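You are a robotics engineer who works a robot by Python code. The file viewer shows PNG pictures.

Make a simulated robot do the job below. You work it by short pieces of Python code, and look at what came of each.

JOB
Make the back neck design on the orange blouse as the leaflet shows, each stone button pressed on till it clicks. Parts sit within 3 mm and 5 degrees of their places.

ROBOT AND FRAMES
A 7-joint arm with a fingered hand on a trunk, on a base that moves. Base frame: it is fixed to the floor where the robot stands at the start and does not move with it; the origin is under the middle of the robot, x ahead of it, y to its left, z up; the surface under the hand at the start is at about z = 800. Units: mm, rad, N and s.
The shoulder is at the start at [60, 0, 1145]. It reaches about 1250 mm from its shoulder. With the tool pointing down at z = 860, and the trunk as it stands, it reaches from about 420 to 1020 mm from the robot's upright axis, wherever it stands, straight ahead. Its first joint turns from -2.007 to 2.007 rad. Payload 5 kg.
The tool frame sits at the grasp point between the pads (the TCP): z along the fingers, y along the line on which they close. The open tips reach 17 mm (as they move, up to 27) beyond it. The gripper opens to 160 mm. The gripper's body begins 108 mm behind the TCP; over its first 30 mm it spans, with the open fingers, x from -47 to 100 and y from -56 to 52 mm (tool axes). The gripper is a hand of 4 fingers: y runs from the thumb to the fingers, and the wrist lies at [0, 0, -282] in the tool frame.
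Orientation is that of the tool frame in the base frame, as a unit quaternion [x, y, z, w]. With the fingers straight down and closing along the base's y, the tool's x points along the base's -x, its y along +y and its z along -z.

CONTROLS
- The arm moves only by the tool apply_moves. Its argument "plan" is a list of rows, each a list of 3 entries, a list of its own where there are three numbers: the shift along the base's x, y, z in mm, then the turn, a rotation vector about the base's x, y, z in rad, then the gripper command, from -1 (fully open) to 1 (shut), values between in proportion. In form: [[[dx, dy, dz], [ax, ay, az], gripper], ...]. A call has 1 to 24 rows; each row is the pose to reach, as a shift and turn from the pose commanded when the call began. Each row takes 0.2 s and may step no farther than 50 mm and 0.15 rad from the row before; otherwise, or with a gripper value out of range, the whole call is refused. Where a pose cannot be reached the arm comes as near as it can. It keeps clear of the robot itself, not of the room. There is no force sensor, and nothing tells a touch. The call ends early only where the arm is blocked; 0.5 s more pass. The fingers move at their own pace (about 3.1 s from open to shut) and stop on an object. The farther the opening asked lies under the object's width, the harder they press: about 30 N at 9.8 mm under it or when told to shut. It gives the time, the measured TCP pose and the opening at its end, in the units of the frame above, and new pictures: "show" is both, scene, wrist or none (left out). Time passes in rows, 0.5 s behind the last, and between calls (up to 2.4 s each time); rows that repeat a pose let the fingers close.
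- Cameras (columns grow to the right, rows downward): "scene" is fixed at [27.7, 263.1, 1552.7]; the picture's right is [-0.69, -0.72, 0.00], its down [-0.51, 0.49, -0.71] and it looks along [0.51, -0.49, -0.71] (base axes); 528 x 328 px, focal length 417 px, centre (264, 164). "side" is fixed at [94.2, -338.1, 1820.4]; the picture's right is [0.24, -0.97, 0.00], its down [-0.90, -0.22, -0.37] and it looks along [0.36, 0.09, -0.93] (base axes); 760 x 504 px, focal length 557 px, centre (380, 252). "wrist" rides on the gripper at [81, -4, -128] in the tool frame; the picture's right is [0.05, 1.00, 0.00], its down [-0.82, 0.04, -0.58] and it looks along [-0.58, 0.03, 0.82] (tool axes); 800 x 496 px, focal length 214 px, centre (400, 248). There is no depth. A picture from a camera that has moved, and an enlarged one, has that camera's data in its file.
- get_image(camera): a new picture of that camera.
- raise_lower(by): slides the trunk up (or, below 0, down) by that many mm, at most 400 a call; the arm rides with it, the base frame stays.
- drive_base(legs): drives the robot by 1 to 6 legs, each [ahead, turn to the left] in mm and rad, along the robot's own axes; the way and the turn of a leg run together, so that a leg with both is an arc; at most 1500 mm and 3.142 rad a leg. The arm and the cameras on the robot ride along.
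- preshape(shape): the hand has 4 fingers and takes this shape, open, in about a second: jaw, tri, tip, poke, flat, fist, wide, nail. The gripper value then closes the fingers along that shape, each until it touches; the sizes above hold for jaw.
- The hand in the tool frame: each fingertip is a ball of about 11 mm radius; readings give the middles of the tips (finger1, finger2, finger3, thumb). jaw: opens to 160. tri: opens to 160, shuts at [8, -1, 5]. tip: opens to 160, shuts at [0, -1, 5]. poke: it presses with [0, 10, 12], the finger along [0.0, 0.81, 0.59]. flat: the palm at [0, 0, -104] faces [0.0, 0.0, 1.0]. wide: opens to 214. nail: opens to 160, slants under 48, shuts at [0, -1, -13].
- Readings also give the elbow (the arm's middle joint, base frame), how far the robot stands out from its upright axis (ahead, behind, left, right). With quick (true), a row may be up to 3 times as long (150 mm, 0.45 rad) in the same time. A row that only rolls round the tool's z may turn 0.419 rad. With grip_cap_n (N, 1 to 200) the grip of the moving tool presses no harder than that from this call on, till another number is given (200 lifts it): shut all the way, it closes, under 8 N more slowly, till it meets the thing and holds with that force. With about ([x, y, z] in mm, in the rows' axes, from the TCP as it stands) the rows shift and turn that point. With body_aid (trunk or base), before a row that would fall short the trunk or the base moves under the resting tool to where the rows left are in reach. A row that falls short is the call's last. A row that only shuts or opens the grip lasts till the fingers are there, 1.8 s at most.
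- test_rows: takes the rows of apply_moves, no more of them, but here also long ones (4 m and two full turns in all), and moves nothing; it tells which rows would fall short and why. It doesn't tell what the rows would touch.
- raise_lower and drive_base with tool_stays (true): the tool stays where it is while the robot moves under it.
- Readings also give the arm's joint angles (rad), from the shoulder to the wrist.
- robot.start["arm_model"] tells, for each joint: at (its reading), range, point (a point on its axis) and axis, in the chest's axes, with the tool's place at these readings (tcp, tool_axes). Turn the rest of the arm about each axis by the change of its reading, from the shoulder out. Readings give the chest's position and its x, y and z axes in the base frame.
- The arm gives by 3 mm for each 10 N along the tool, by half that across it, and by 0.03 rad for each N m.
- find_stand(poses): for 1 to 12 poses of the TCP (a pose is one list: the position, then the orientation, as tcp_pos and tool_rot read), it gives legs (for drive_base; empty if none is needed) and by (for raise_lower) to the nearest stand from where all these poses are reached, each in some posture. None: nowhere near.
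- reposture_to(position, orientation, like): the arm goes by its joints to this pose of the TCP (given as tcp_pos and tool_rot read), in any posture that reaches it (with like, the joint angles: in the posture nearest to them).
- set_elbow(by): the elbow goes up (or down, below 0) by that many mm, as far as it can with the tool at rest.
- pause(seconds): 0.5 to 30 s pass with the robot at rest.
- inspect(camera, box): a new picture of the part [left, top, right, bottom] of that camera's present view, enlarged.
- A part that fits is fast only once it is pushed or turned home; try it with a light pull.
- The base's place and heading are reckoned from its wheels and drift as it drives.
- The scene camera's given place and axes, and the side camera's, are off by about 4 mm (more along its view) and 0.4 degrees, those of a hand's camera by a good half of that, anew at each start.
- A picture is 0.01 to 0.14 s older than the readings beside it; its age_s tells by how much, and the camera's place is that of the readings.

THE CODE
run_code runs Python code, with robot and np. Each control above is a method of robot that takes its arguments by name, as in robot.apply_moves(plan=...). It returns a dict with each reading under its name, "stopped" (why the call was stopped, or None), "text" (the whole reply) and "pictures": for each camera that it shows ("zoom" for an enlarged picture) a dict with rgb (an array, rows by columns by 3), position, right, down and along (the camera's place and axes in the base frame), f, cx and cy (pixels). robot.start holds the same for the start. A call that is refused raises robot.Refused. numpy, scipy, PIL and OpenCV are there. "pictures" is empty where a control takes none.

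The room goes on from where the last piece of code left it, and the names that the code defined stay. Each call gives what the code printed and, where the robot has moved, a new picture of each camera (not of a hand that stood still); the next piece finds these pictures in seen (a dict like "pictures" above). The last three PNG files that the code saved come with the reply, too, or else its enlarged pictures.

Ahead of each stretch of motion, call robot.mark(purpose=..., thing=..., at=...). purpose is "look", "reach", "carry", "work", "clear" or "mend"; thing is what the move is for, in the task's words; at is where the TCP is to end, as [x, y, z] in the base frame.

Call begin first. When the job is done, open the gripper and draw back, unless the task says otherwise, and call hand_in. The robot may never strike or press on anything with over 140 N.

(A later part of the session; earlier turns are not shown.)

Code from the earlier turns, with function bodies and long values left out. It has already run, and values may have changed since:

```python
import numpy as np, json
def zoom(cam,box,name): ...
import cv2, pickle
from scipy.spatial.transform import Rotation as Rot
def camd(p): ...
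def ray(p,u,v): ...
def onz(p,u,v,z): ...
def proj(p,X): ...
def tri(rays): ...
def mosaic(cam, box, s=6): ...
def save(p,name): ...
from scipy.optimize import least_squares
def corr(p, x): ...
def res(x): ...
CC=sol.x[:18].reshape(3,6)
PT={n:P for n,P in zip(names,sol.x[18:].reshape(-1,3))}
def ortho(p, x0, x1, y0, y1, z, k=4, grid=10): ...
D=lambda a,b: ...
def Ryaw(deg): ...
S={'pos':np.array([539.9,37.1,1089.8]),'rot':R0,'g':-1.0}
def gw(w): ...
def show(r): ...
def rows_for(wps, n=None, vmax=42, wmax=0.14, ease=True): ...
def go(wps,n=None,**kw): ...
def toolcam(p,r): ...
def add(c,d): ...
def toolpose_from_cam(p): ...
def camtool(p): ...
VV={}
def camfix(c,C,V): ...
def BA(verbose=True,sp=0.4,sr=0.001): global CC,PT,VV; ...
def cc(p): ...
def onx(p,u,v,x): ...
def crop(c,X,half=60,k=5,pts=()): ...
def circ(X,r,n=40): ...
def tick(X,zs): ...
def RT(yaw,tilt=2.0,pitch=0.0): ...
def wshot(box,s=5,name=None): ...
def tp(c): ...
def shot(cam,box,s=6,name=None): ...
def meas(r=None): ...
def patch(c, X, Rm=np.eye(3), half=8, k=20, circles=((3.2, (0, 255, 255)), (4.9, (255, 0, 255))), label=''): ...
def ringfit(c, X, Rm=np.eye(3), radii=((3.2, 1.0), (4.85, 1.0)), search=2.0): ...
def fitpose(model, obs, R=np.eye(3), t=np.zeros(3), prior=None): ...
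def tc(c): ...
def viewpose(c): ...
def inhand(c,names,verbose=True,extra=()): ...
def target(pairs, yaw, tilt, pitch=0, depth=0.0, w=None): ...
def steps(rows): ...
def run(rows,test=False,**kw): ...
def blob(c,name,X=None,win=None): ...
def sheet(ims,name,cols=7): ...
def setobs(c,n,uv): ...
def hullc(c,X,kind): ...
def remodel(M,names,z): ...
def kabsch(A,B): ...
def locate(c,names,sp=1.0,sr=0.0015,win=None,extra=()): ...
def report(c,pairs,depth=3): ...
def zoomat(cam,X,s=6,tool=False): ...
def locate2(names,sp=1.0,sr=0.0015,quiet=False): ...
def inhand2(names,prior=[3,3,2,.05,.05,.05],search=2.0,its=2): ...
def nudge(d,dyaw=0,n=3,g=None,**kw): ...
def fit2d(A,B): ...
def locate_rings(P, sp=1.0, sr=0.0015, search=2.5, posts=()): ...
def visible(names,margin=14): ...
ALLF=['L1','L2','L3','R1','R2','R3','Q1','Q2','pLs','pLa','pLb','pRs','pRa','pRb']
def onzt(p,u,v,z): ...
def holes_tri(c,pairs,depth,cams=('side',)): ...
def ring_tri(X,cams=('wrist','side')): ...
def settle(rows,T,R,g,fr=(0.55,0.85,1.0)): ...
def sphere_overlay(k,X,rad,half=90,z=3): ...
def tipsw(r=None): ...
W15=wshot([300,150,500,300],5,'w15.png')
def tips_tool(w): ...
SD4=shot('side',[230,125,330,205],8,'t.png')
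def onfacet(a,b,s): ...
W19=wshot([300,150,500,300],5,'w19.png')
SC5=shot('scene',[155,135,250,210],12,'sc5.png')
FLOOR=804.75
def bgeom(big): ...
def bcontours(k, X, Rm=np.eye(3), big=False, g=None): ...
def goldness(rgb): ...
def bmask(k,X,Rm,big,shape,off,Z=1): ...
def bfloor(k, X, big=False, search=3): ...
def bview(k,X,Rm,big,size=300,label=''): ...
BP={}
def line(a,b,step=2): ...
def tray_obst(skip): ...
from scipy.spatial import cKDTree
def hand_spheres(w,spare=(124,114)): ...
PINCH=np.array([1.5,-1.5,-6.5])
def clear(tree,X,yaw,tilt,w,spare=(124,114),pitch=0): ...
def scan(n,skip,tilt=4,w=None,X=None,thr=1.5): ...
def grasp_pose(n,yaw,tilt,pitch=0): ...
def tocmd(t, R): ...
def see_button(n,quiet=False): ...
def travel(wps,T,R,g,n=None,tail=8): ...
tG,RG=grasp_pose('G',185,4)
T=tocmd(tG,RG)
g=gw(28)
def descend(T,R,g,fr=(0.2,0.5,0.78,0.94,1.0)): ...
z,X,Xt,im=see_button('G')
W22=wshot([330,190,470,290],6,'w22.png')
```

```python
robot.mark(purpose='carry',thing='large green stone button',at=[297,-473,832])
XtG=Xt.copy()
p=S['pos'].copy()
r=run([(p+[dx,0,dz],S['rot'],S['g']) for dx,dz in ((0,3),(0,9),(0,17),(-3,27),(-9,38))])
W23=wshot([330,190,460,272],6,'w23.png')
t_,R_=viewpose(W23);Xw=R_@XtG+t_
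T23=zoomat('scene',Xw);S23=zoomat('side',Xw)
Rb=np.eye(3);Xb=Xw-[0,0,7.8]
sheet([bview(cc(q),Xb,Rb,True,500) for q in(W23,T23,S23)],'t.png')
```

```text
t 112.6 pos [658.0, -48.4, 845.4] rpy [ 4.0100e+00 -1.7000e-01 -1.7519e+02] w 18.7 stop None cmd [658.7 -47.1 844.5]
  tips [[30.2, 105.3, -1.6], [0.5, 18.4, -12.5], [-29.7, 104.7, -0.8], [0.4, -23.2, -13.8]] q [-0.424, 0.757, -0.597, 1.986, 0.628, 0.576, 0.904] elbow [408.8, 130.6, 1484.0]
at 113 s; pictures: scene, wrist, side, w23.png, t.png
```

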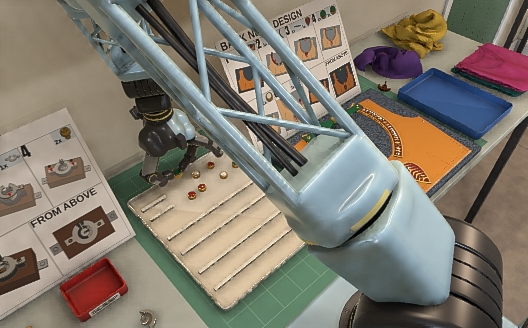

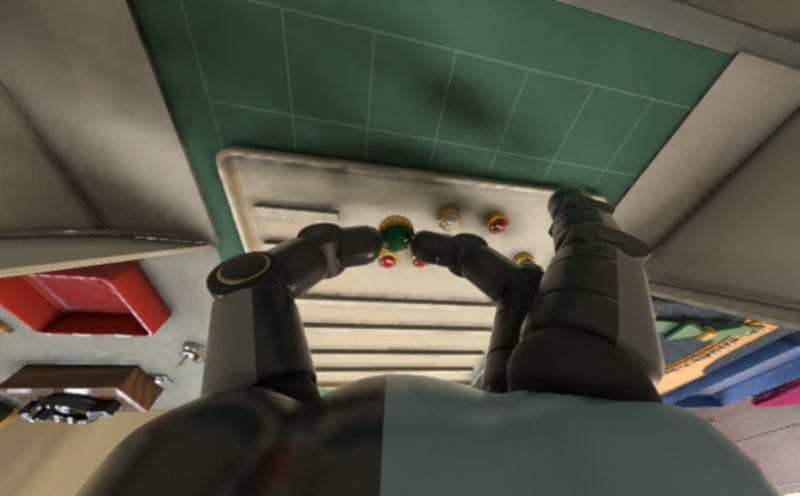

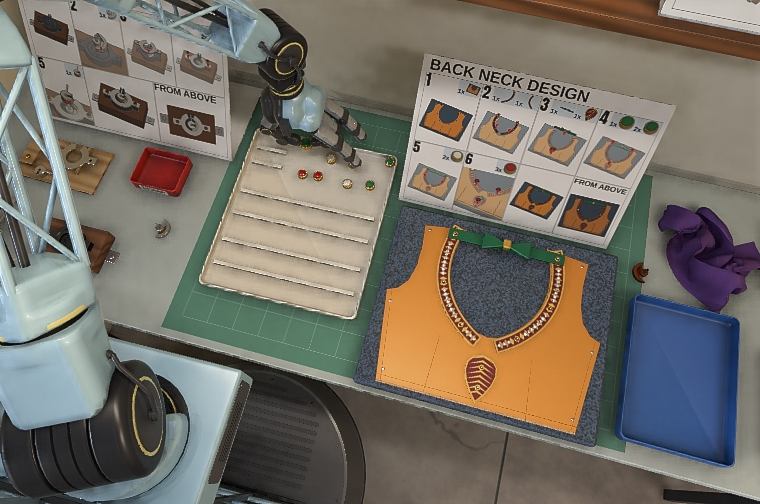

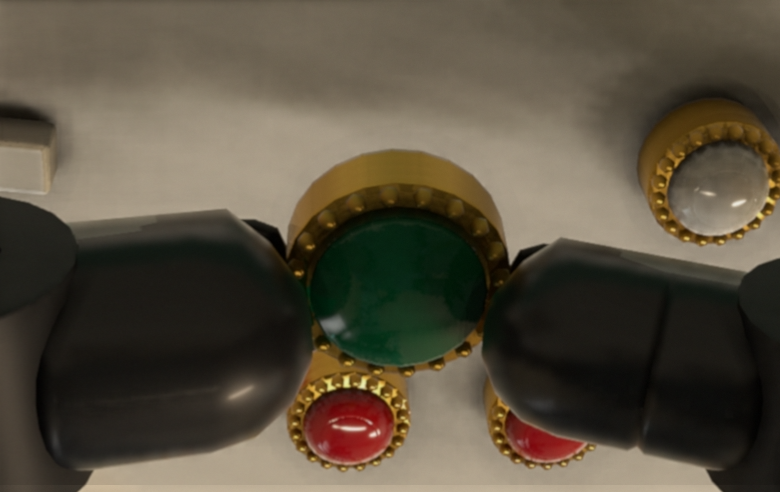

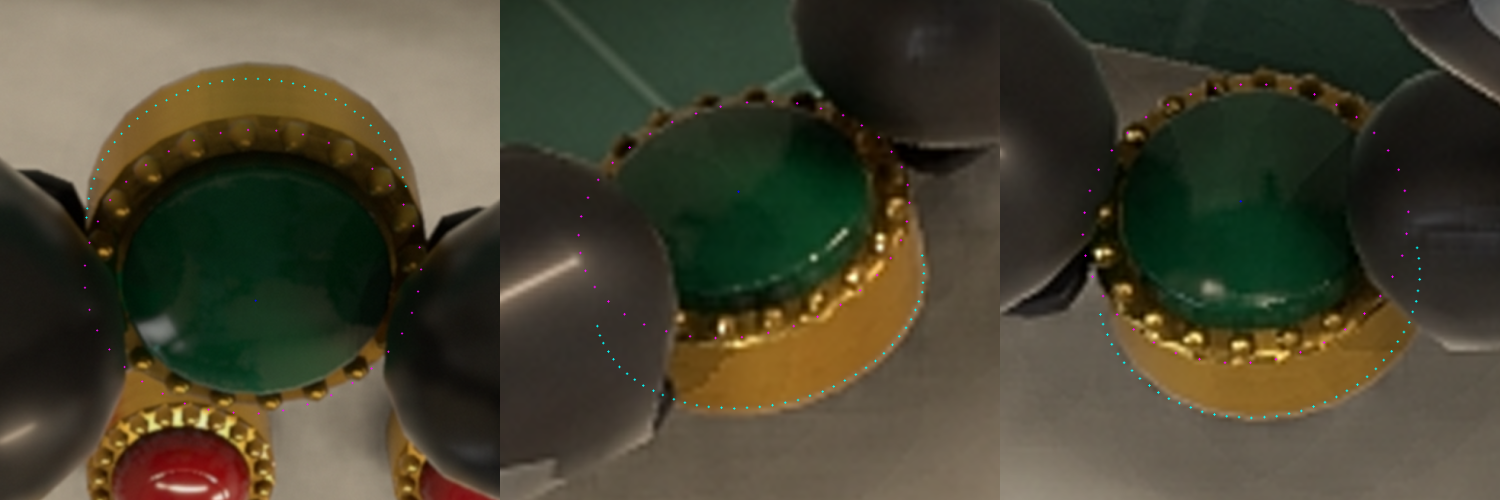

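```python
GEO={True:dict(R=12.65,H=7.8,rs=10.1,prof=[(1,0),(1,2.0),(0.94,2.5),(0.6,3.0),(0,3.2)]),False:dict(R=9.65,H=7.8,rs=7.3,prof=[(1,0),(1,0.5),(0.92,1.7),(0.7,2.8),(0.4,3.5),(0,3.8)])}
def bgeom(big): return GEO[bool(big)]
def bcurves(k,X,Rm,g):
    R,H=g['R'],g['H'];d=Rm.T@(k['position']-X);a0=np.arctan2(d[1],d[0])
    an=a0+np.linspace(-1.35,1.35,31);A=np.stack([R*np.cos(an),R*np.sin(an),0*an],1)
    an=a0+np.linspace(-1.0,1.0,21);B=np.stack([R*np.cos(an),R*np.sin(an),0*an+H],1)
    S3=np.vstack([circ([0,0,H+h],max(g['rs']*a,.01),48) for a,h in g['prof']])
    hi=cv2.convexHull(proj(k,S3@Rm.T+X).astype(np.float32),returnPoints=False)[:,0]
    return [A,B,S3[hi]]
def bfit(ks,X,Rm,big,occl=(),free=(1,1,1,1,1),prior=(2,2,2,.15,.15),rng=(1.6,1.0,0.6,0.5),g=None,wts=(1,.5,.7)):
    g=g or bgeom(big);X=np.array(X,float);X0=X.copy();R00=Rm.copy();x=np.zeros(5)
    def pose(x):
        x=x*free;R2=R00@Rot.from_rotvec([x[3],x[4],0]).as_matrix();return X0+x[:3]+(R00-R2)@[0,0,g['H']],R2
    for rg in rng:
        X,Rm=pose(x);M=[]
        for k in ks:
            img=k.setdefault('_f',cv2.GaussianBlur(np.log(k['rgb'].astype(np.float32)+12),(0,0),1.0))
            sc=k['f']/((X-k['position'])@k['along'])
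            for ci_,P in enumerate(bcurves(k,X,Rm,g)):
                Wp=P@Rm.T+X;uv=proj(k,Wp);tg=np.gradient(uv,axis=0) if ci_<2 else np.roll(uv,-1,0)-np.roll(uv,1,0)
                nn=np.stack([tg[:,1],-tg[:,0]],1);nn/=np.linalg.norm(nn,axis=1)[:,None]+1e-9
                ok=np.ones(len(P),bool)
                for C,r_ in occl:
                    dv=Wp-k['position'];L=np.linalg.norm(dv,axis=1);dv/=L[:,None];s=(C-k['position'])@dv.T
                    ok&=~((np.linalg.norm(k['position']+dv*s[:,None]-C,axis=1)<r_+1.0)&(s<L+6))
                ss=np.linspace(-rg,rg,41)*sc
                q=(uv[:,None,:]+nn[:,None,:]*ss[None,:,None]-.5).astype(np.float32)
                v=cv2.remap(img,q[...,0],q[...,1],cv2.INTER_LINEAR);dv=np.gradient(v,axis=1)
                chroma=dv-dv.mean(2,keepdims=True)
                gm=np.linalg.norm(chroma,axis=2)*2+np.abs(dv.mean(2))*(1.0 if ci_==1 else 0.4)
                gm=gm*np.exp(-0.5*(np.linspace(-1,1,41)/1.2)**2)
                j=gm.argmax(1)
                for i in np.where(ok)[0]: M.append((k,P[i],uv[i]+nn[i]*ss[j[i]],nn[i],sc,wts[ci_]))
        def res(x):
            X,Rm=pose(x);r=[]
            for k in ks:
                m=[a for a in M if a[0] is k]
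                if not m: continue
                P=np.array([a[1] for a in m]);r.append(((proj(k,P@Rm.T+X)-np.array([a[2] for a in m]))*np.array([a[3] for a in m])).sum(1)/m[0][4]*np.array([a[5] for a in m])/0.12)
            return np.r_[np.concatenate(r),x/np.array(prior)]
        s=least_squares(res,x,loss='cauchy',x_scale=[1,1,1,.1,.1]);x=s.x
    X,Rm=pose(x);return X,Rm,float(np.median(np.abs(s.fun[:-5]))*.12)
def bview(k,X,Rm,big,size=300,label=''):
    g=bgeom(big);rad=int(k['f']*(g['R']+6)/((X-k['position'])@k['along']));z=max(1,int(np.ceil(size/2/rad)))
    im=crop(k,X+Rm[:,2]*4,rad,z,[(P@Rm.T+X,col) for P,col in zip(bcurves(k,X,Rm,g),((0,255,255),(255,0,255),(255,255,0)))])
    im=cv2.resize(im,(size,size),interpolation=cv2.INTER_AREA);cv2.putText(im,label,(2,12),0,.45,(255,255,255),1);return im
def occl_now(t,R,r=None):
    r=r or S['last'];out=[]
    for i,rad,sg in((3,12.3,-1),(1,11,1)):
        c0=np.array(r['fingertips'][i])*[0,1,1]+[1.6,0,-1.3]
        for s in(0,10,20): out.append((R@(c0+[0,sg*s*.95,-s*.3])+t,rad))
    return out
def tiltof(Rm): n=Rm[:,2];return np.degrees([np.arctan2(n[0],n[2]),np.arctan2(n[1],n[2])]).round(1)
ks=[cc(q) for q in(W23,T23,S23)];oc=occl_now(t_,R_)
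X1,R1_,e=bfit(ks,Xb,np.eye(3),True,oc,rng=(2,1.2,.7,.5));print('3 views',(X1-Xb).round(2),tiltof(R1_),e,'tool',(R_.T@(X1-t_)).round(2))
X2,R2_,e=bfit(ks[:1],Xb,np.eye(3),True,oc,rng=(2,1.2,.7,.5),prior=(1,2,1,.15,.15));print('wrist',(X2-Xb).round(2),tiltof(R2_),e,'tool',(R_.T@(X2-t_)).round(2))
ims=[bview(k,X1,R1_,True,400) for k in ks]
for n in('w1','r3','r2'):
    z=zoomat('wrist',BP[n]+[0,0,4]);k=cc(z);X,_=bfloor(k,BP[n])
    X3,R3_,e=bfit([k],X,np.eye(3),False,prior=(2,2,.3,.15,.15));print(n,(X3-X).round(2),tiltof(R3_),e);ims.append(bview(k,X3,R3_,False,400))
sheet(ims,'t.png',3)
```

```text
3 views [ 0.78 -0.44 -0.27] [0.2 1.4] 0.07833603858300668 tool [ 2.94 -1.83  2.16]
wrist [ 1.36 -0.19  0.65] [-0.9  1.3] 0.057252241514599705 tool [ 3.53 -1.97  1.23]
w1 [2.68 2.35 6.76] [1.5 0.3] 0.05396964276055125
r3 [2.78 4.11 6.78] [ 1.3 -0.5] 0.05358145334945514
r2 [-22.09  -5.5  -24.33] [-11.9  -5.4] 0.07100186322789764
at 113 s; pictures: t.png
```

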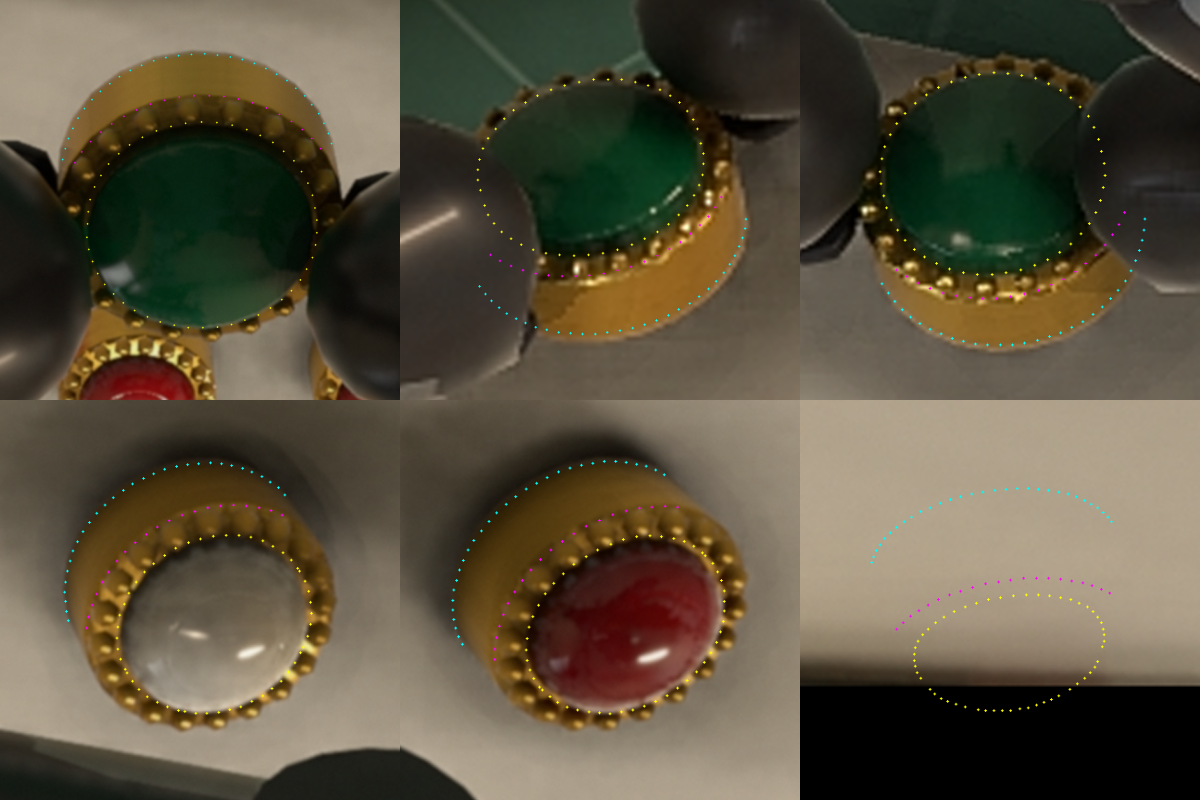

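```python
def bmatches(ks,X,Rm,g,occl,rg,wts):
    M=[]
    for k in ks:
        if '_f' not in k: k['_f']=cv2.GaussianBlur(np.log(k['rgb'].astype(np.float32)+12),(0,0),1.0)
        img=k['_f'];sc=k['f']/((X-k['position'])@k['along'])
        for ci_,P in enumerate(bcurves(k,X,Rm,g)):
            Wp=P@Rm.T+X;uv=proj(k,Wp);tg=np.gradient(uv,axis=0) if ci_<2 else np.roll(uv,-1,0)-np.roll(uv,1,0)
            nn=np.stack([tg[:,1],-tg[:,0]],1);nn/=np.linalg.norm(nn,axis=1)[:,None]+1e-9
            ok=np.ones(len(P),bool)
            for C,r_ in occl:
                dv=Wp-k['position'];L=np.linalg.norm(dv,axis=1);dv/=L[:,None];s=dv@(C-k['position'])
                ok&=~((np.linalg.norm(k['position']+dv*s[:,None]-C,axis=1)<r_+1.0)&(s<L+6))
            ss=np.linspace(-rg,rg,41)*sc
            q=(uv[:,None,:]+nn[:,None,:]*ss[None,:,None]-.5).astype(np.float32)
            v=cv2.remap(img,q[...,0],q[...,1],cv2.INTER_LINEAR);dv=np.gradient(v,axis=1)
            gm=np.linalg.norm(dv-dv.mean(2,keepdims=True),axis=2)*2+np.abs(dv.mean(2))*(1.0 if ci_==1 else 0.4)
            j=(gm*np.exp(-0.5*(np.linspace(-1,1,41)/1.2)**2)).argmax(1)
            if ok.any(): M.append((k,ci_,P[ok],(uv+nn*ss[j][:,None])[ok],nn[ok],sc,wts[ci_]))
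    return M
def soft(r): return np.sign(r)*np.sqrt(np.log1p(r**2))
def bfit(ks,X,Rm,big,occl=(),prior=(2,2,2,.15,.15),rng=(1.6,1.0,0.6,0.5),wts=(1,.5,.7),shape=False):
    g=dict(bgeom(big));X0=np.array(X,float);R00=Rm.copy();x=np.zeros(5)
    def pose(x):
        R2=R00@Rot.from_rotvec([x[3],x[4],0]).as_matrix();return X0+x[:3]+(R00-R2)@[0,0,g['H']],R2
    for rg in rng:
        M=bmatches(ks,*pose(x),g,occl,rg,wts)
        def res(y):
            X,Rm=pose(y[:5]);r=[]
            for k,ci_,P,uv,nn,sc,w in M:
                if shape:
                    P=P.copy();P[:,:2]*=(1+y[5]/g['R']) if ci_<2 else (1+y[7]/g['rs'])
                    if ci_==2: P[:,2]=g['H']+(P[:,2]-g['H'])*(1+y[8])
                    if ci_>0: P[:,2]+=y[6]
                r.append(((proj(k,P@Rm.T+X)-uv)*nn).sum(1)/sc*w/0.12)
            return np.r_[soft(np.concatenate(r))*0.6,y[:5]/np.array(prior),y[5:]/1.0]
        s=least_squares(res,np.r_[x,np.zeros(4 if shape else 0)],x_scale=[1,1,1,.1,.1]+[1]*(4 if shape else 0));x=s.x[:5]
        if shape:
            y=s.x;g=dict(R=g['R']+y[5],H=g['H']+y[6],rs=g['rs']+y[7],prof=[(a,h*(1+y[8])) for a,h in g['prof']])
    X,Rm=pose(x)
    return (X,Rm,g) if shape else (X,Rm,float(np.median(np.abs(s.fun[:-5]))*.2))
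for n in('w1','r3'):
    k=cc(zoomat('wrist',BP[n]+[0,0,4]));X,_=bfloor(k,BP[n])
    X3,R3_,g3=bfit([k],X,np.eye(3),False,prior=(2,2,.02,.001,.001),shape=True);print(n,(X3-X).round(2),{a:np.round(b,2).tolist() for a,b in g3.items()})
kz=cc(z) if False else None
k=cc(W22);kk=cc(W19)
X3,R3_,g4=bfit([kk],BP['G']+[-.4,0,0],np.eye(3),True,prior=(2,2,.02,.001,.001),shape=True);print('G',{a:np.round(b,2).tolist() for a,b in g4.items()})
X3,R3_,g5=bfit([cc(W15) if False else cc(SD4)],BP['G'],np.eye(3),True,prior=(2,2,.02,.001,.001),shape=True);print('G side',{a:np.round(b,2).tolist() for a,b in g5.items()})
X3,R3_,g6=bfit([cc(SC5)],BP['G'],np.eye(3),True,prior=(2,2,.02,.001,.001),shape=True);print('G scene',{a:np.round(b,2).tolist() for a,b in g6.items()})
X3,R3_,g7=bfit([cc(SC5)],BP['r1'],np.eye(3),False,prior=(2,2,.02,.001,.001),shape=True);print('r1 scene',{a:np.round(b,2).tolist() for a,b in g7.items()})
```

```text
w1 [-0.33 -0.21  0.  ] {'R': 10.0, 'H': 7.85, 'rs': 7.42, 'prof': [[1.0, 0.0], [1.0, 0.74], [0.92, 2.51], [0.7, 4.14], [0.4, 5.17], [0.0, 5.62]]}
r3 [-0.2  -0.19  0.  ] {'R': 9.86, 'H': 8.66, 'rs': 7.56, 'prof': [[1.0, 0.0], [1.0, 0.46], [0.92, 1.57], [0.7, 2.59], [0.4, 3.24], [0.0, 3.52]]}
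G {'R': 13.02, 'H': 7.59, 'rs': 9.8, 'prof': [[1.0, 0.0], [1.0, 2.43], [0.94, 3.04], [0.6, 3.65], [0.0, 3.89]]}
G side {'R': 12.79, 'H': 8.22, 'rs': 9.95, 'prof': [[1.0, 0.0], [1.0, 1.88], [0.94, 2.35], [0.6, 2.82], [0.0, 3.0]]}
G scene {'R': 12.58, 'H': 8.37, 'rs': 10.02, 'prof': [[1.0, 0.0], [1.0, 1.74], [0.94, 2.18], [0.6, 2.62], [0.0, 2.79]]}
r1 scene {'R': 9.72, 'H': 8.51, 'rs': 7.28, 'prof': [[1.0, 0.0], [1.0, 0.35], [0.92, 1.2], [0.7, 1.98], [0.4, 2.48], [0.0, 2.69]]}
at 113 s; pictures: 771_zoom.png, 773_zoom.png
```

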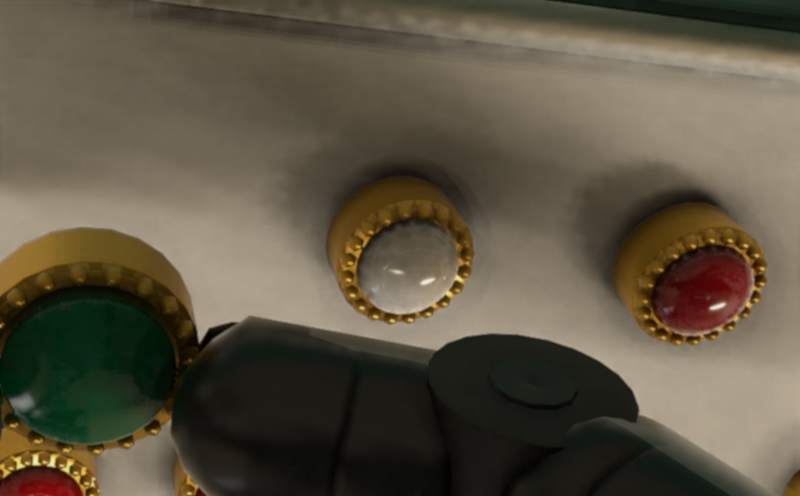

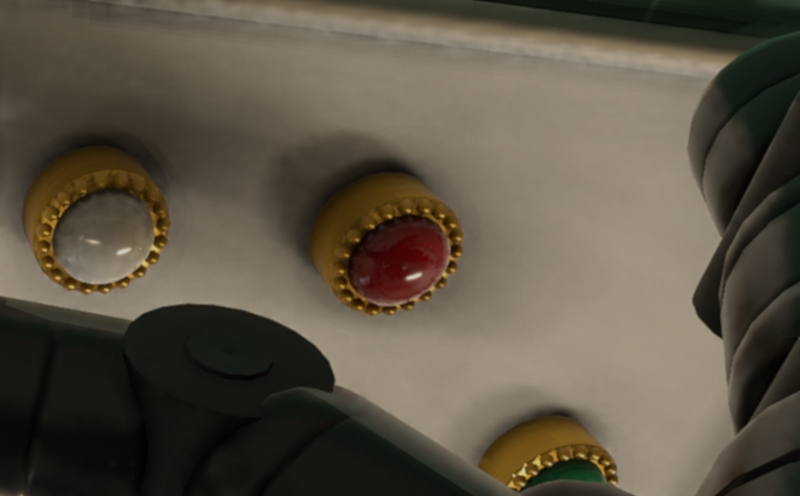

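```python
GEO={True:dict(R=12.85,H=8.2,rs=9.95,prof=[(1,0),(1,1.9),(0.94,2.4),(0.6,2.9),(0,3.1)]),False:dict(R=9.85,H=8.4,rs=7.45,prof=[(1,0),(1,0.43),(0.92,1.47),(0.7,2.43),(0.4,3.04),(0,3.3)])}
X1,R1_,e=bfit(ks,Xb,np.eye(3),True,oc,rng=(2,1.2,.7,.5));print('3 views',(X1-Xb).round(2),tiltof(R1_),e,'tool',(R_.T@(X1-t_)).round(2))
X2,R2_,e=bfit(ks[:1],X1,R1_,True,oc,rng=(.8,.5),prior=(.5,1,.3,.03,.03));print('wrist',(X2-Xb).round(2),tiltof(R2_),e,'tool',(R_.T@(X2-t_)).round(2))
HB={'X':R_.T@(X2-t_),'R':R_.T@R2_,'big':True}
print('axis in tool',HB['R'][:,2].round(3))
def level_pose(yaw,mintilt=-9):
    def res(x): return (RT(yaw,x[0],x[1]).apply(HB['R'][:,2]))[:2]
    s=least_squares(res,[3,0]).x;return max(s[0],mintilt),s[1]
def place_pose(post,yaw,above,mintilt=2.5):
    ti,pi_=level_pose(yaw,mintilt);R=RT(yaw,ti,pi_);t=PT[post]+[0,0,above]-R.apply(HB['X']);print('tilt,pitch',round(ti,1),round(pi_,1),'tool',t.round(1));return t,R
t,Rn=place_pose('Q1',183,4.0);T=tocmd(t,Rn)
r=travel([([600,-110,868],RT(184.5,4),S['g']),([430,-320,875],Rn,S['g'])],T,Rn,S['g'],n=20,tail=7)
print(visible(ALLF))
```

```text
3 views [ 0.73 -0.37 -0.19] [0.  1.6] 0.07494776076199004 tool [ 2.9  -1.89  2.07]
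wrist [ 0.55 -0.34 -0.27] [1.2 1.8] 0.04402733482312118 tool [ 2.72 -1.95  2.15]
axis in tool [ 0.022  0.039 -0.999]
tilt,pitch 2.5 1.3 tool [ 296.5 -474.   837.9]
rows 23 (np.float64(30.97213833580773), 0.004800291956647247)
every row is in reach
fingertips at the last pose, as now bent (base frame): [[335.0, -577.0, 844.0], [300.0, -490.0, 851.0], [275.0, -579.0, 843.0], [297.0, -449.0, 851.0]]
t 117.3 pos [299.4, -474.0, 837.8] rpy [   2.55    1.19 -176.99] w 18.8 stop None cmd [ 299.8 -473.3  838.3]
  tips [[30.2, 105.3, -1.6], [0.5, 18.4, -12.5], [-29.7, 104.7, -0.8], [0.4, -23.2, -13.8]] q [0.761, 0.632, -0.403, 2.192, 0.668, 0.386, -0.19] elbow [285.8, -237.4, 1524.0]
[('L3', 309, 111), ('R3', 491, 137), ('Q1', 392, 228), ('Q2', 387, 266), ('pLb', 175, 256), ('pRa', 689, 144), ('pRb', 559, 282)]
at 117 s; pictures: scene, wrist, side
```

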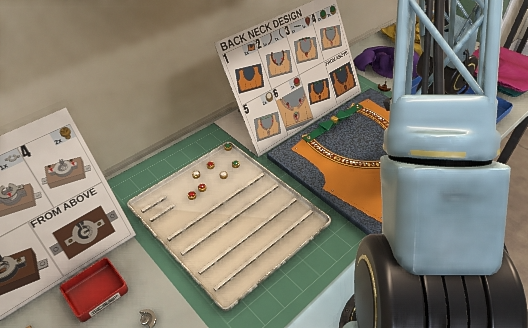

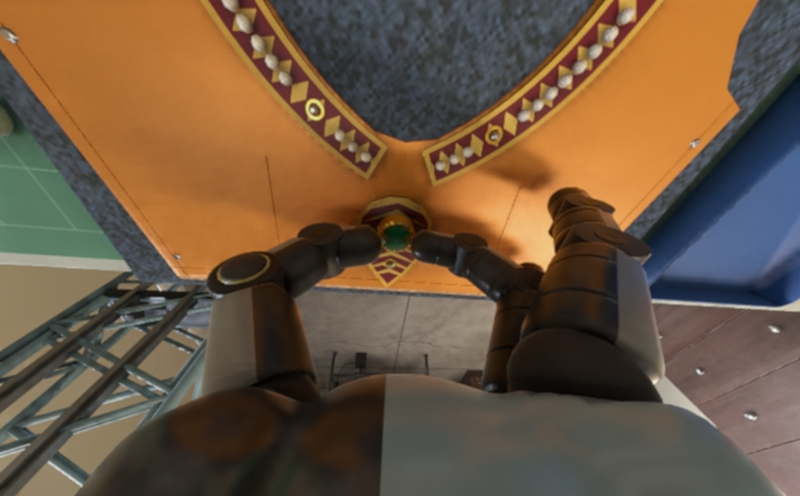

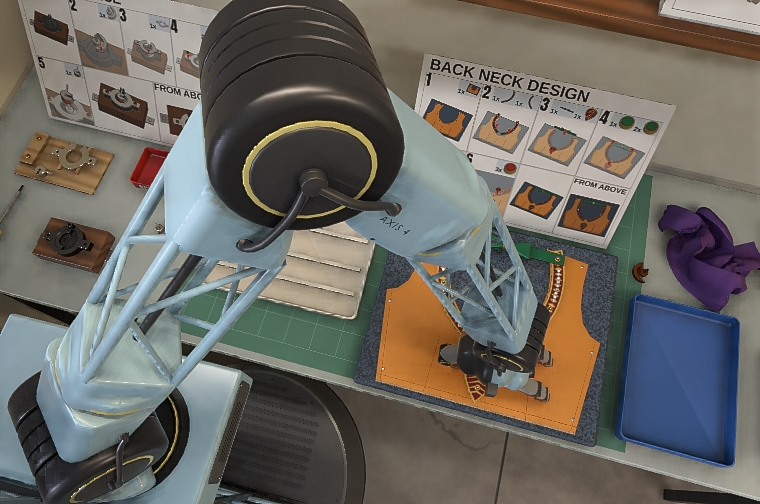

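```python
from scipy.signal import fftconvolve
def blob(c,name,X=None,win=None):
    k=cc(c);X=PT[name] if X is None else X;kind='pin' if name[0]=='p' else 'post'
    ctr,h,area=hullc(k,X,kind)
    rad=np.abs(h-ctr).max();win=int(win or rad*2.2+8)
    u0,v0=int(ctr[0])-win,int(ctr[1])-win
    pad=cv2.copyMakeBorder(c['rgb'],500,500,500,500,cv2.BORDER_CONSTANT); sub=pad[v0+500:v0+500+2*win,u0+500:u0+500+2*win]
    Z=max(1,int(round(240/(2*win))))
    big=cv2.resize(sub,None,fx=Z,fy=Z,interpolation=cv2.INTER_CUBIC)
    f=big.astype(np.float32); q=f[...,2]/(f[...,0]+6)
    m=np.clip((q-0.36)/0.2,0,1)*np.clip((f.max(2)-28)/22,0,1)*(f[...,0]>f[...,1]*0.85)
    tm=np.zeros(m.shape,np.uint8);cv2.fillConvexPoly(tm,np.round(((h-[u0,v0])*Z-.5)*16).astype(np.int32),255,cv2.LINE_AA,4)
    tm=tm.astype(np.float32)/255
    dil=cv2.dilate(tm,cv2.getStructuringElement(cv2.MORPH_ELLIPSE,(int(rad*Z*.35)*2+1,)*2))
    ker=cv2.GaussianBlur(tm-(dil-tm)*0.8,(0,0),Z*0.7)
    sc=fftconvolve(m,ker[::-1,::-1],'full');n=m.shape[0];L=int((win-rad)*Z)
    s2=sc[n-1-L:n+L,n-1-L:n+L];iy,ix=np.unravel_index(np.argmax(s2),s2.shape)
    d=np.array([ix-L,iy-L])/Z;QUAL[name]=float(s2.max()/tm.sum())
    uv=proj(k,X)+d
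    big=big.copy()
    for p in h: cv2.circle(big,tuple(np.round((p+d-[u0,v0])*Z-.5).astype(int)),1,(0,255,255),-1)
    big=cv2.resize(big,(200,200),interpolation=cv2.INTER_AREA);cv2.putText(big,'%s %.1f %.1f q%.2f'%(name,*d,QUAL[name]),(2,12),0,.45,(255,255,255),1)
    return uv,big
QUAL={};DONE={}
def hidden(X,t,R):
    C,r_,tag=hand_spheres(max(S['last']['grip_width'],10),spare=(min(S['last']['fingertips'][0][1],125),)*2)
    C=C[tag!='cam']@R.T+t;r_=r_[tag!='cam'];o=t+R@np.array([80.7,-3.3,-128.6])
    if 'HB' in globals() and HB: C=np.vstack([C,R@(HB['X']+[0,0,-4])+t]);r_=np.r_[r_,14]
    dv=X-o;L=np.linalg.norm(dv);dv/=L;s=(C-o)@dv
    return bool(((np.linalg.norm(o+s[:,None]*dv-C,axis=1)<r_+2.5)&(s<L)&(s>0)).any())
def locate3(sp=1.0,sr=0.0015,skip=()):
    base=robot.get_image(camera='wrist')['pictures']['wrist'];t,R=toolpose_from_cam(base)
    names=[n for n,u,v in visible([n for n in ALLF if n not in DONE and n not in skip],10) if not hidden(PT[n],t,R)]
    cs={n:zoomat('wrist',PT[n]) for n in names};c0=cs[names[0]]
    for it in range(2):
        ims=[];uvs=[];used=[]
        for n in names:
            uv,im=blob(cs[n],n); ims.append(im)
            if QUAL[n]>0.42: uvs.append((cs[n],PT[n],uv));used.append(n)
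        def res(v):
            return np.r_[soft(np.concatenate([(proj(camfix(c,CC,{c['view']:v}),X)-uv)/1.5 for c,X,uv in uvs]))*1.5,v/np.array([sp]*3+[sr]*3)]
        s=least_squares(res,VV.get(c0['view'],np.zeros(6)),x_scale=[1,1,1,.005,.005,.005])
        VV[c0['view']]=s.x
    print('view',s.x[:3].round(2),(s.x[3:]*1e3).round(1),used,'res',s.fun[:-6].round(1))
    return c0,ims
def held(c=None,prior=(.3,1,1,.05,.05),rng=(1.2,.7,.5)):
    z=zoomat('wrist',HB['X']+[0,0,-4],tool=True);k=tc(z);oc=occl_now(np.zeros(3),np.eye(3))
    X,Rm,e=bfit([k],HB['X'],HB['R'],HB['big'],oc,prior=prior,rng=rng)
    print('in hand',X.round(2),'moved',(X-HB['X']).round(2),'axis',Rm[:,2].round(3),'err',round(e,3))
    return X,Rm,bview(k,X,Rm,HB['big'],200)
def status(post,upd=False):
    c,ims=locate3(skip=[post]);t,R=viewpose(c);X,Rm,im=held()
    if upd: HB['X'],HB['R']=X,Rm
    E=R@X+t-PT[post];print('>> bottom centre minus',post,'tip',E.round(2),'tilt',tiltof(R@Rm),'| cmd-tool',(S['pos']-t).round(2))
    return E,ims+[im]
E,ims=status('Q1');sheet(ims,'t.png',8)
```

```text
view [-0.89  2.11 -1.84] [-0.1  0.2 -0.3] ['L3', 'R3', 'Q2', 'pLb', 'pRa'] res [ 1.5 -0.1 -0.5  1.5 -1.2 -0.4 -0.2  0.1  0.2 -0.5]
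in hand [ 2.68 -1.84  2.49] moved [-0.04  0.1   0.34] axis [ 0.018  0.028 -0.999] err 0.057
>> bottom centre minus Q1 tip [-0.15 -0.62  3.65] tilt [-0.2  0.9] | cmd-tool [3.41 1.26 0.32]
at 117 s; pictures: t.png
```

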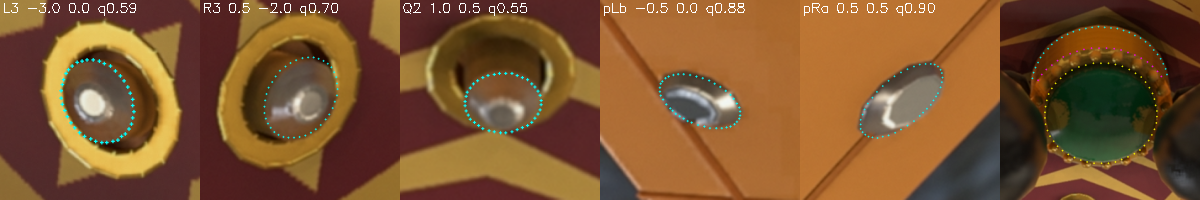

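```python
p=S['pos'].copy()
r=run([(p+[0.1,0.3,-dz],S['rot'],S['g']) for dz in (1,2.5,4,5.5,7,8.2)])
E,ims=status('Q1');sheet(ims,'t.png',8)
```

```text
t 118.8 pos [299.6, -471.7, 831.0] rpy [   2.56    1.31 -177.1 ] w 18.8 stop None cmd [ 299.9 -473.   830.1]
  tips [[30.2, 105.3, -1.6], [0.1, 19.3, -12.6], [-29.7, 104.7, -0.8], [-0.5, -23.4, -14.7]] q [0.773, 0.641, -0.386, 2.194, 0.679, 0.368, -0.201] elbow [285.6, -242.5, 1521.7]
view [-1.05  0.15 -0.36] [-1.8 -0.5  0.9] ['L3', 'R3', 'Q2', 'pLb', 'pRa'] res [ 1.7  0.  -0.6  1.1 -1.1 -0.4 -0.1  0.   0.5 -0.5]
in hand [ 2.92 -1.45  2.08] moved [ 0.2   0.5  -0.07] axis [ 0.025  0.031 -0.999] err 0.051
>> bottom centre minus Q1 tip [ 0.57  0.4  -2.76] tilt [0.2 0.9] | cmd-tool [ 3.05  0.18 -1.03]
at 119 s; pictures: scene, wrist, side, t.png
```

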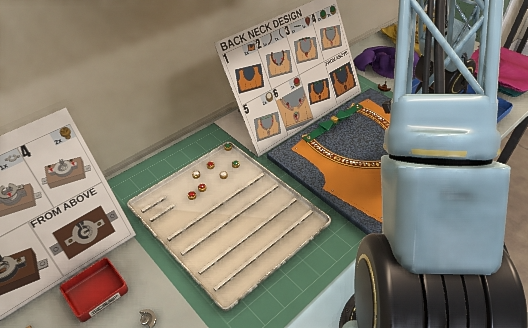

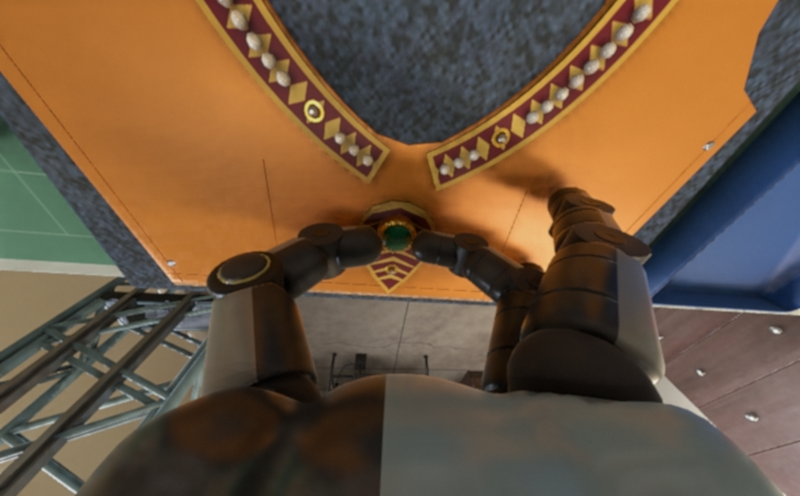

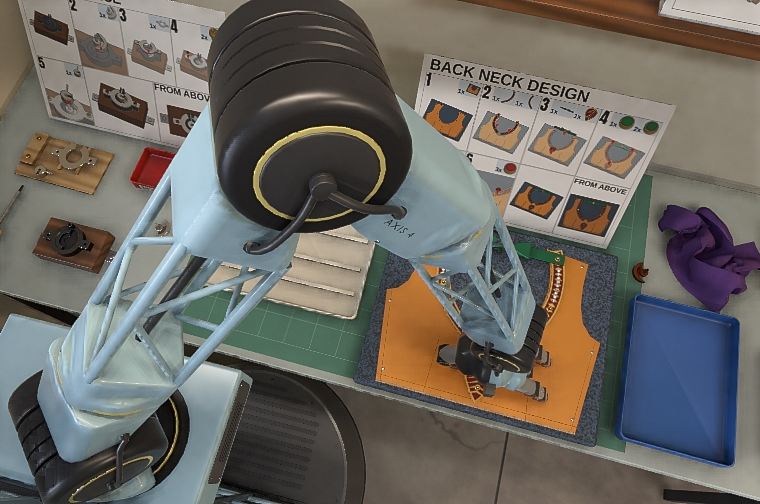

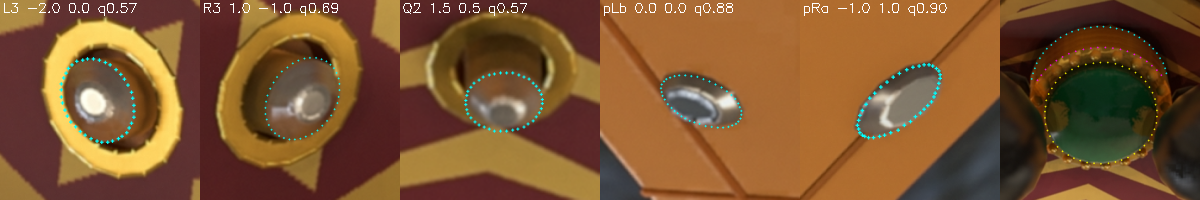

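```python
robot.mark(purpose='work',thing='large green stone button',at=[299.7,-473.2,828])
p=S['pos'].copy();Rn2=RT(183,3.0,1.3)
r=run([(p+[-0.3,-0.2,-dz],Rn2,S['g']) for dz in (1.5,3,4.5,6)],grip_cap_n=7)
E,ims=status('Q1');sheet(ims,'t.png',8)
W24=wshot([330,190,460,272],6,'w24.png')
```

```text
t 119.8 pos [299.0, -472.3, 830.5] rpy [   3.36    1.29 -176.98] w 18.7 stop None cmd [ 299.6 -473.2  824.1]
  tips [[29.2, 97.7, 4.2], [0.1, 19.3, -12.6], [-29.8, 98.8, 3.0], [-0.2, -22.2, -15.3]] q [0.78, 0.639, -0.375, 2.201, 0.688, 0.344, -0.209] elbow [286.4, -246.6, 1522.3]
view [-0.64  1.14 -0.68] [-0.5  0.2  0.6] ['L3', 'R3', 'Q2', 'pLb', 'pRa'] res [ 1.7 -0.4 -0.7  1.7 -1.3 -0.2 -0.   0.4  0.3 -0.4]
in hand [ 2.6  -1.46  1.93] moved [-0.12  0.49 -0.21] axis [ 0.061  0.056 -0.997] err 0.051
>> bottom centre minus Q1 tip [ 0.32  0.05 -3.63] tilt [2.2 0.4] | cmd-tool [ 2.67  0.3  -6.04]
at 120 s; pictures: scene, wrist, side, t.png, w24.png
```

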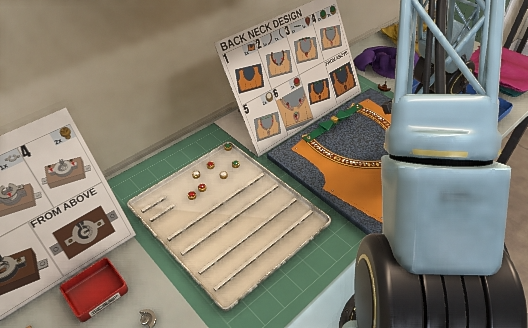

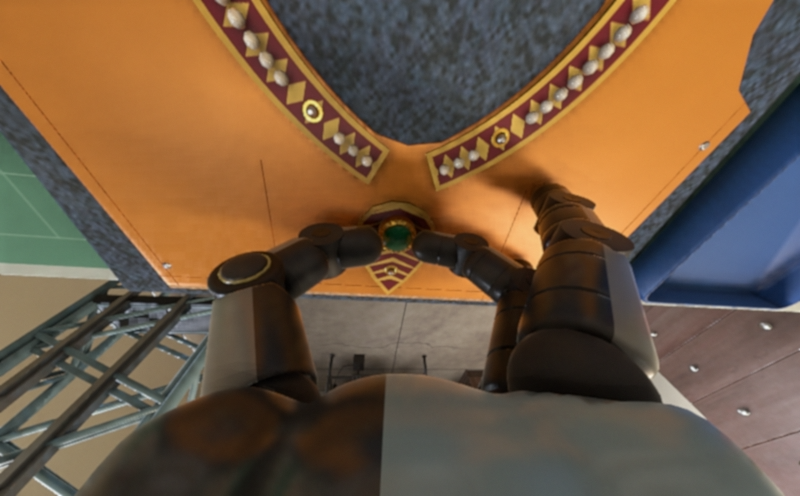

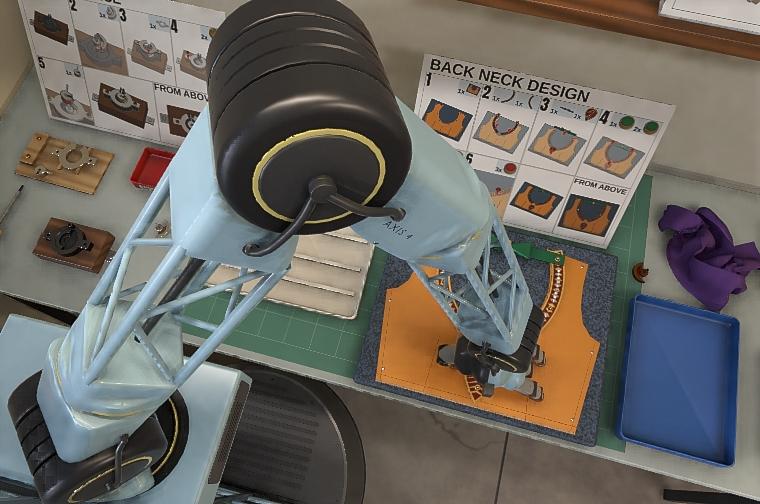

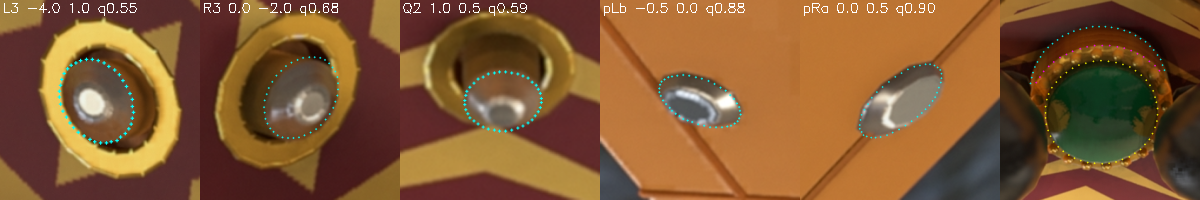

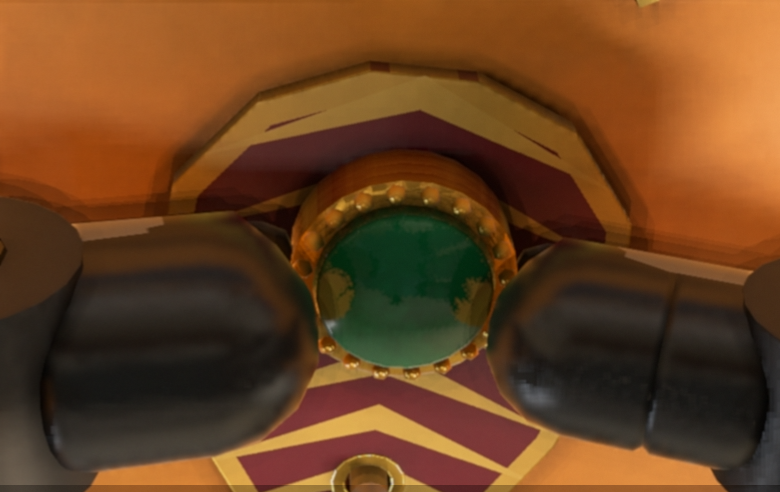

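```python
p=S['pos'].copy()
r=run([(p+[0,0,-dz],S['rot'],S['g']) for dz in (1.5,3,4)],grip_cap_n=6)
E,ims=status('Q1');sheet(ims,'t.png',8)
W24=wshot([330,190,460,272],6,'w24.png')
```

```text
t 120.6 pos [299.8, -473.3, 829.3] rpy [   3.82    1.39 -176.97] w 20.6 stop None cmd [ 299.6 -473.2  820.1]
  tips [[29.6, 95.8, 4.3], [0.2, 18.5, -13.9], [-29.8, 98.8, 3.0], [0.0, -22.5, -15.4]] q [0.784, 0.641, -0.368, 2.203, 0.693, 0.332, -0.215] elbow [283.6, -242.2, 1519.8]
view [-1.66  0.88  0.74] [ 0.8  0.3 -0.3] ['L3', 'R3', 'Q2', 'pLb', 'pRa'] res [ 2.  -0.3 -0.1  1.  -1.1 -0.2 -0.2  0.4  0.1 -0.5]
in hand [ 2.42 -1.91  1.01] moved [-0.3   0.03 -1.14] axis [ 0.067  0.056 -0.996] err 0.057
>> bottom centre minus Q1 tip [ 0.11  0.01 -3.89] tilt [2.4 0.8] | cmd-tool [ 2.66  0.83 -8.9 ]
at 121 s; pictures: scene, wrist, side, t.png, w24.png
```

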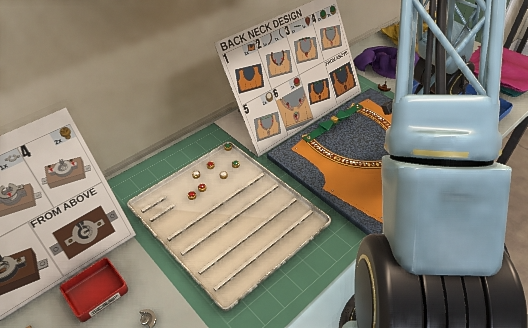

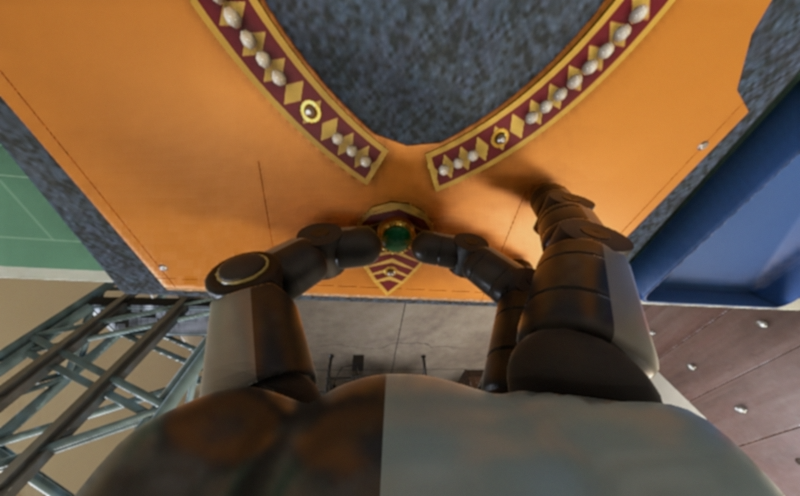

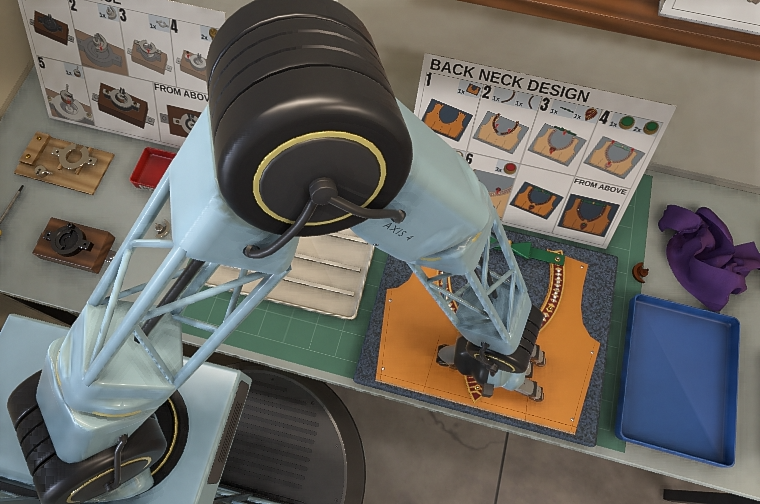

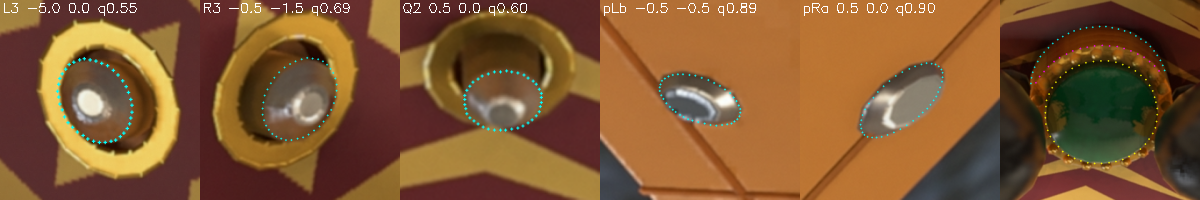

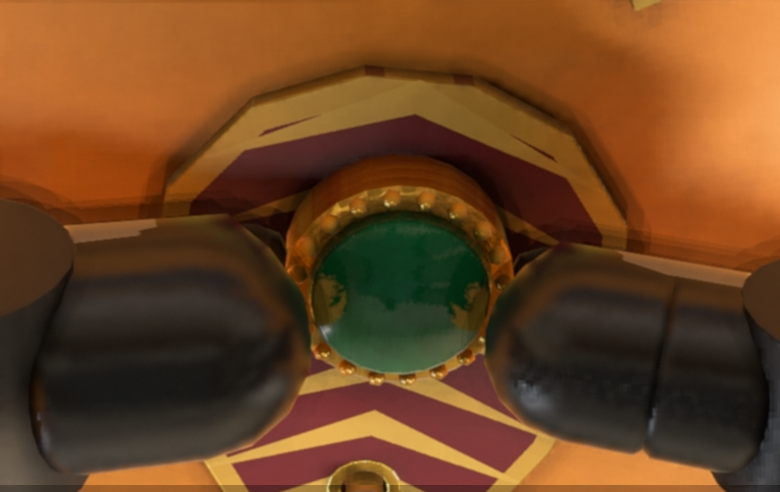

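```python
p=S['pos'].copy()
r=run([(p+[0,0,dz],S['rot'],S['g']) for dz in (4,8,11,13,14)],grip_cap_n=4)
E,ims=status('Q1');sheet(ims,'t.png',8)
W24=wshot([330,190,460,272],6,'w24.png')
```

```text
t 121.8 pos [297.5, -472.7, 832.8] rpy [   2.9     1.19 -177.1 ] w 17.4 stop None cmd [ 299.6 -473.2  834.1]
  tips [[30.4, 103.5, -0.3], [0.3, 19.3, -11.4], [-30.2, 104.1, 0.2], [0.4, -22.8, -13.9]] q [0.773, 0.635, -0.387, 2.197, 0.677, 0.363, -0.201] elbow [282.9, -241.8, 1522.8]
view [ 0.08  0.08 -0.38] [-1.4 -0.1  1.7] ['L3', 'R3', 'Q2', 'pLb', 'pRa'] res [ 0.9 -0.4 -0.9  1.8 -1.2 -0.2  0.1  0.5  0.5 -0.4]
in hand [ 1.89 -1.26  1.17] moved [-0.83  0.69 -0.98] axis [ 0.088  0.025 -0.996] err 0.112
>> bottom centre minus Q1 tip [-1.26 -0.51  0.21] tilt [3.8 1.8] | cmd-tool [3.53 0.67 0.89]
at 122 s; pictures: scene, wrist, side, t.png, w24.png
```

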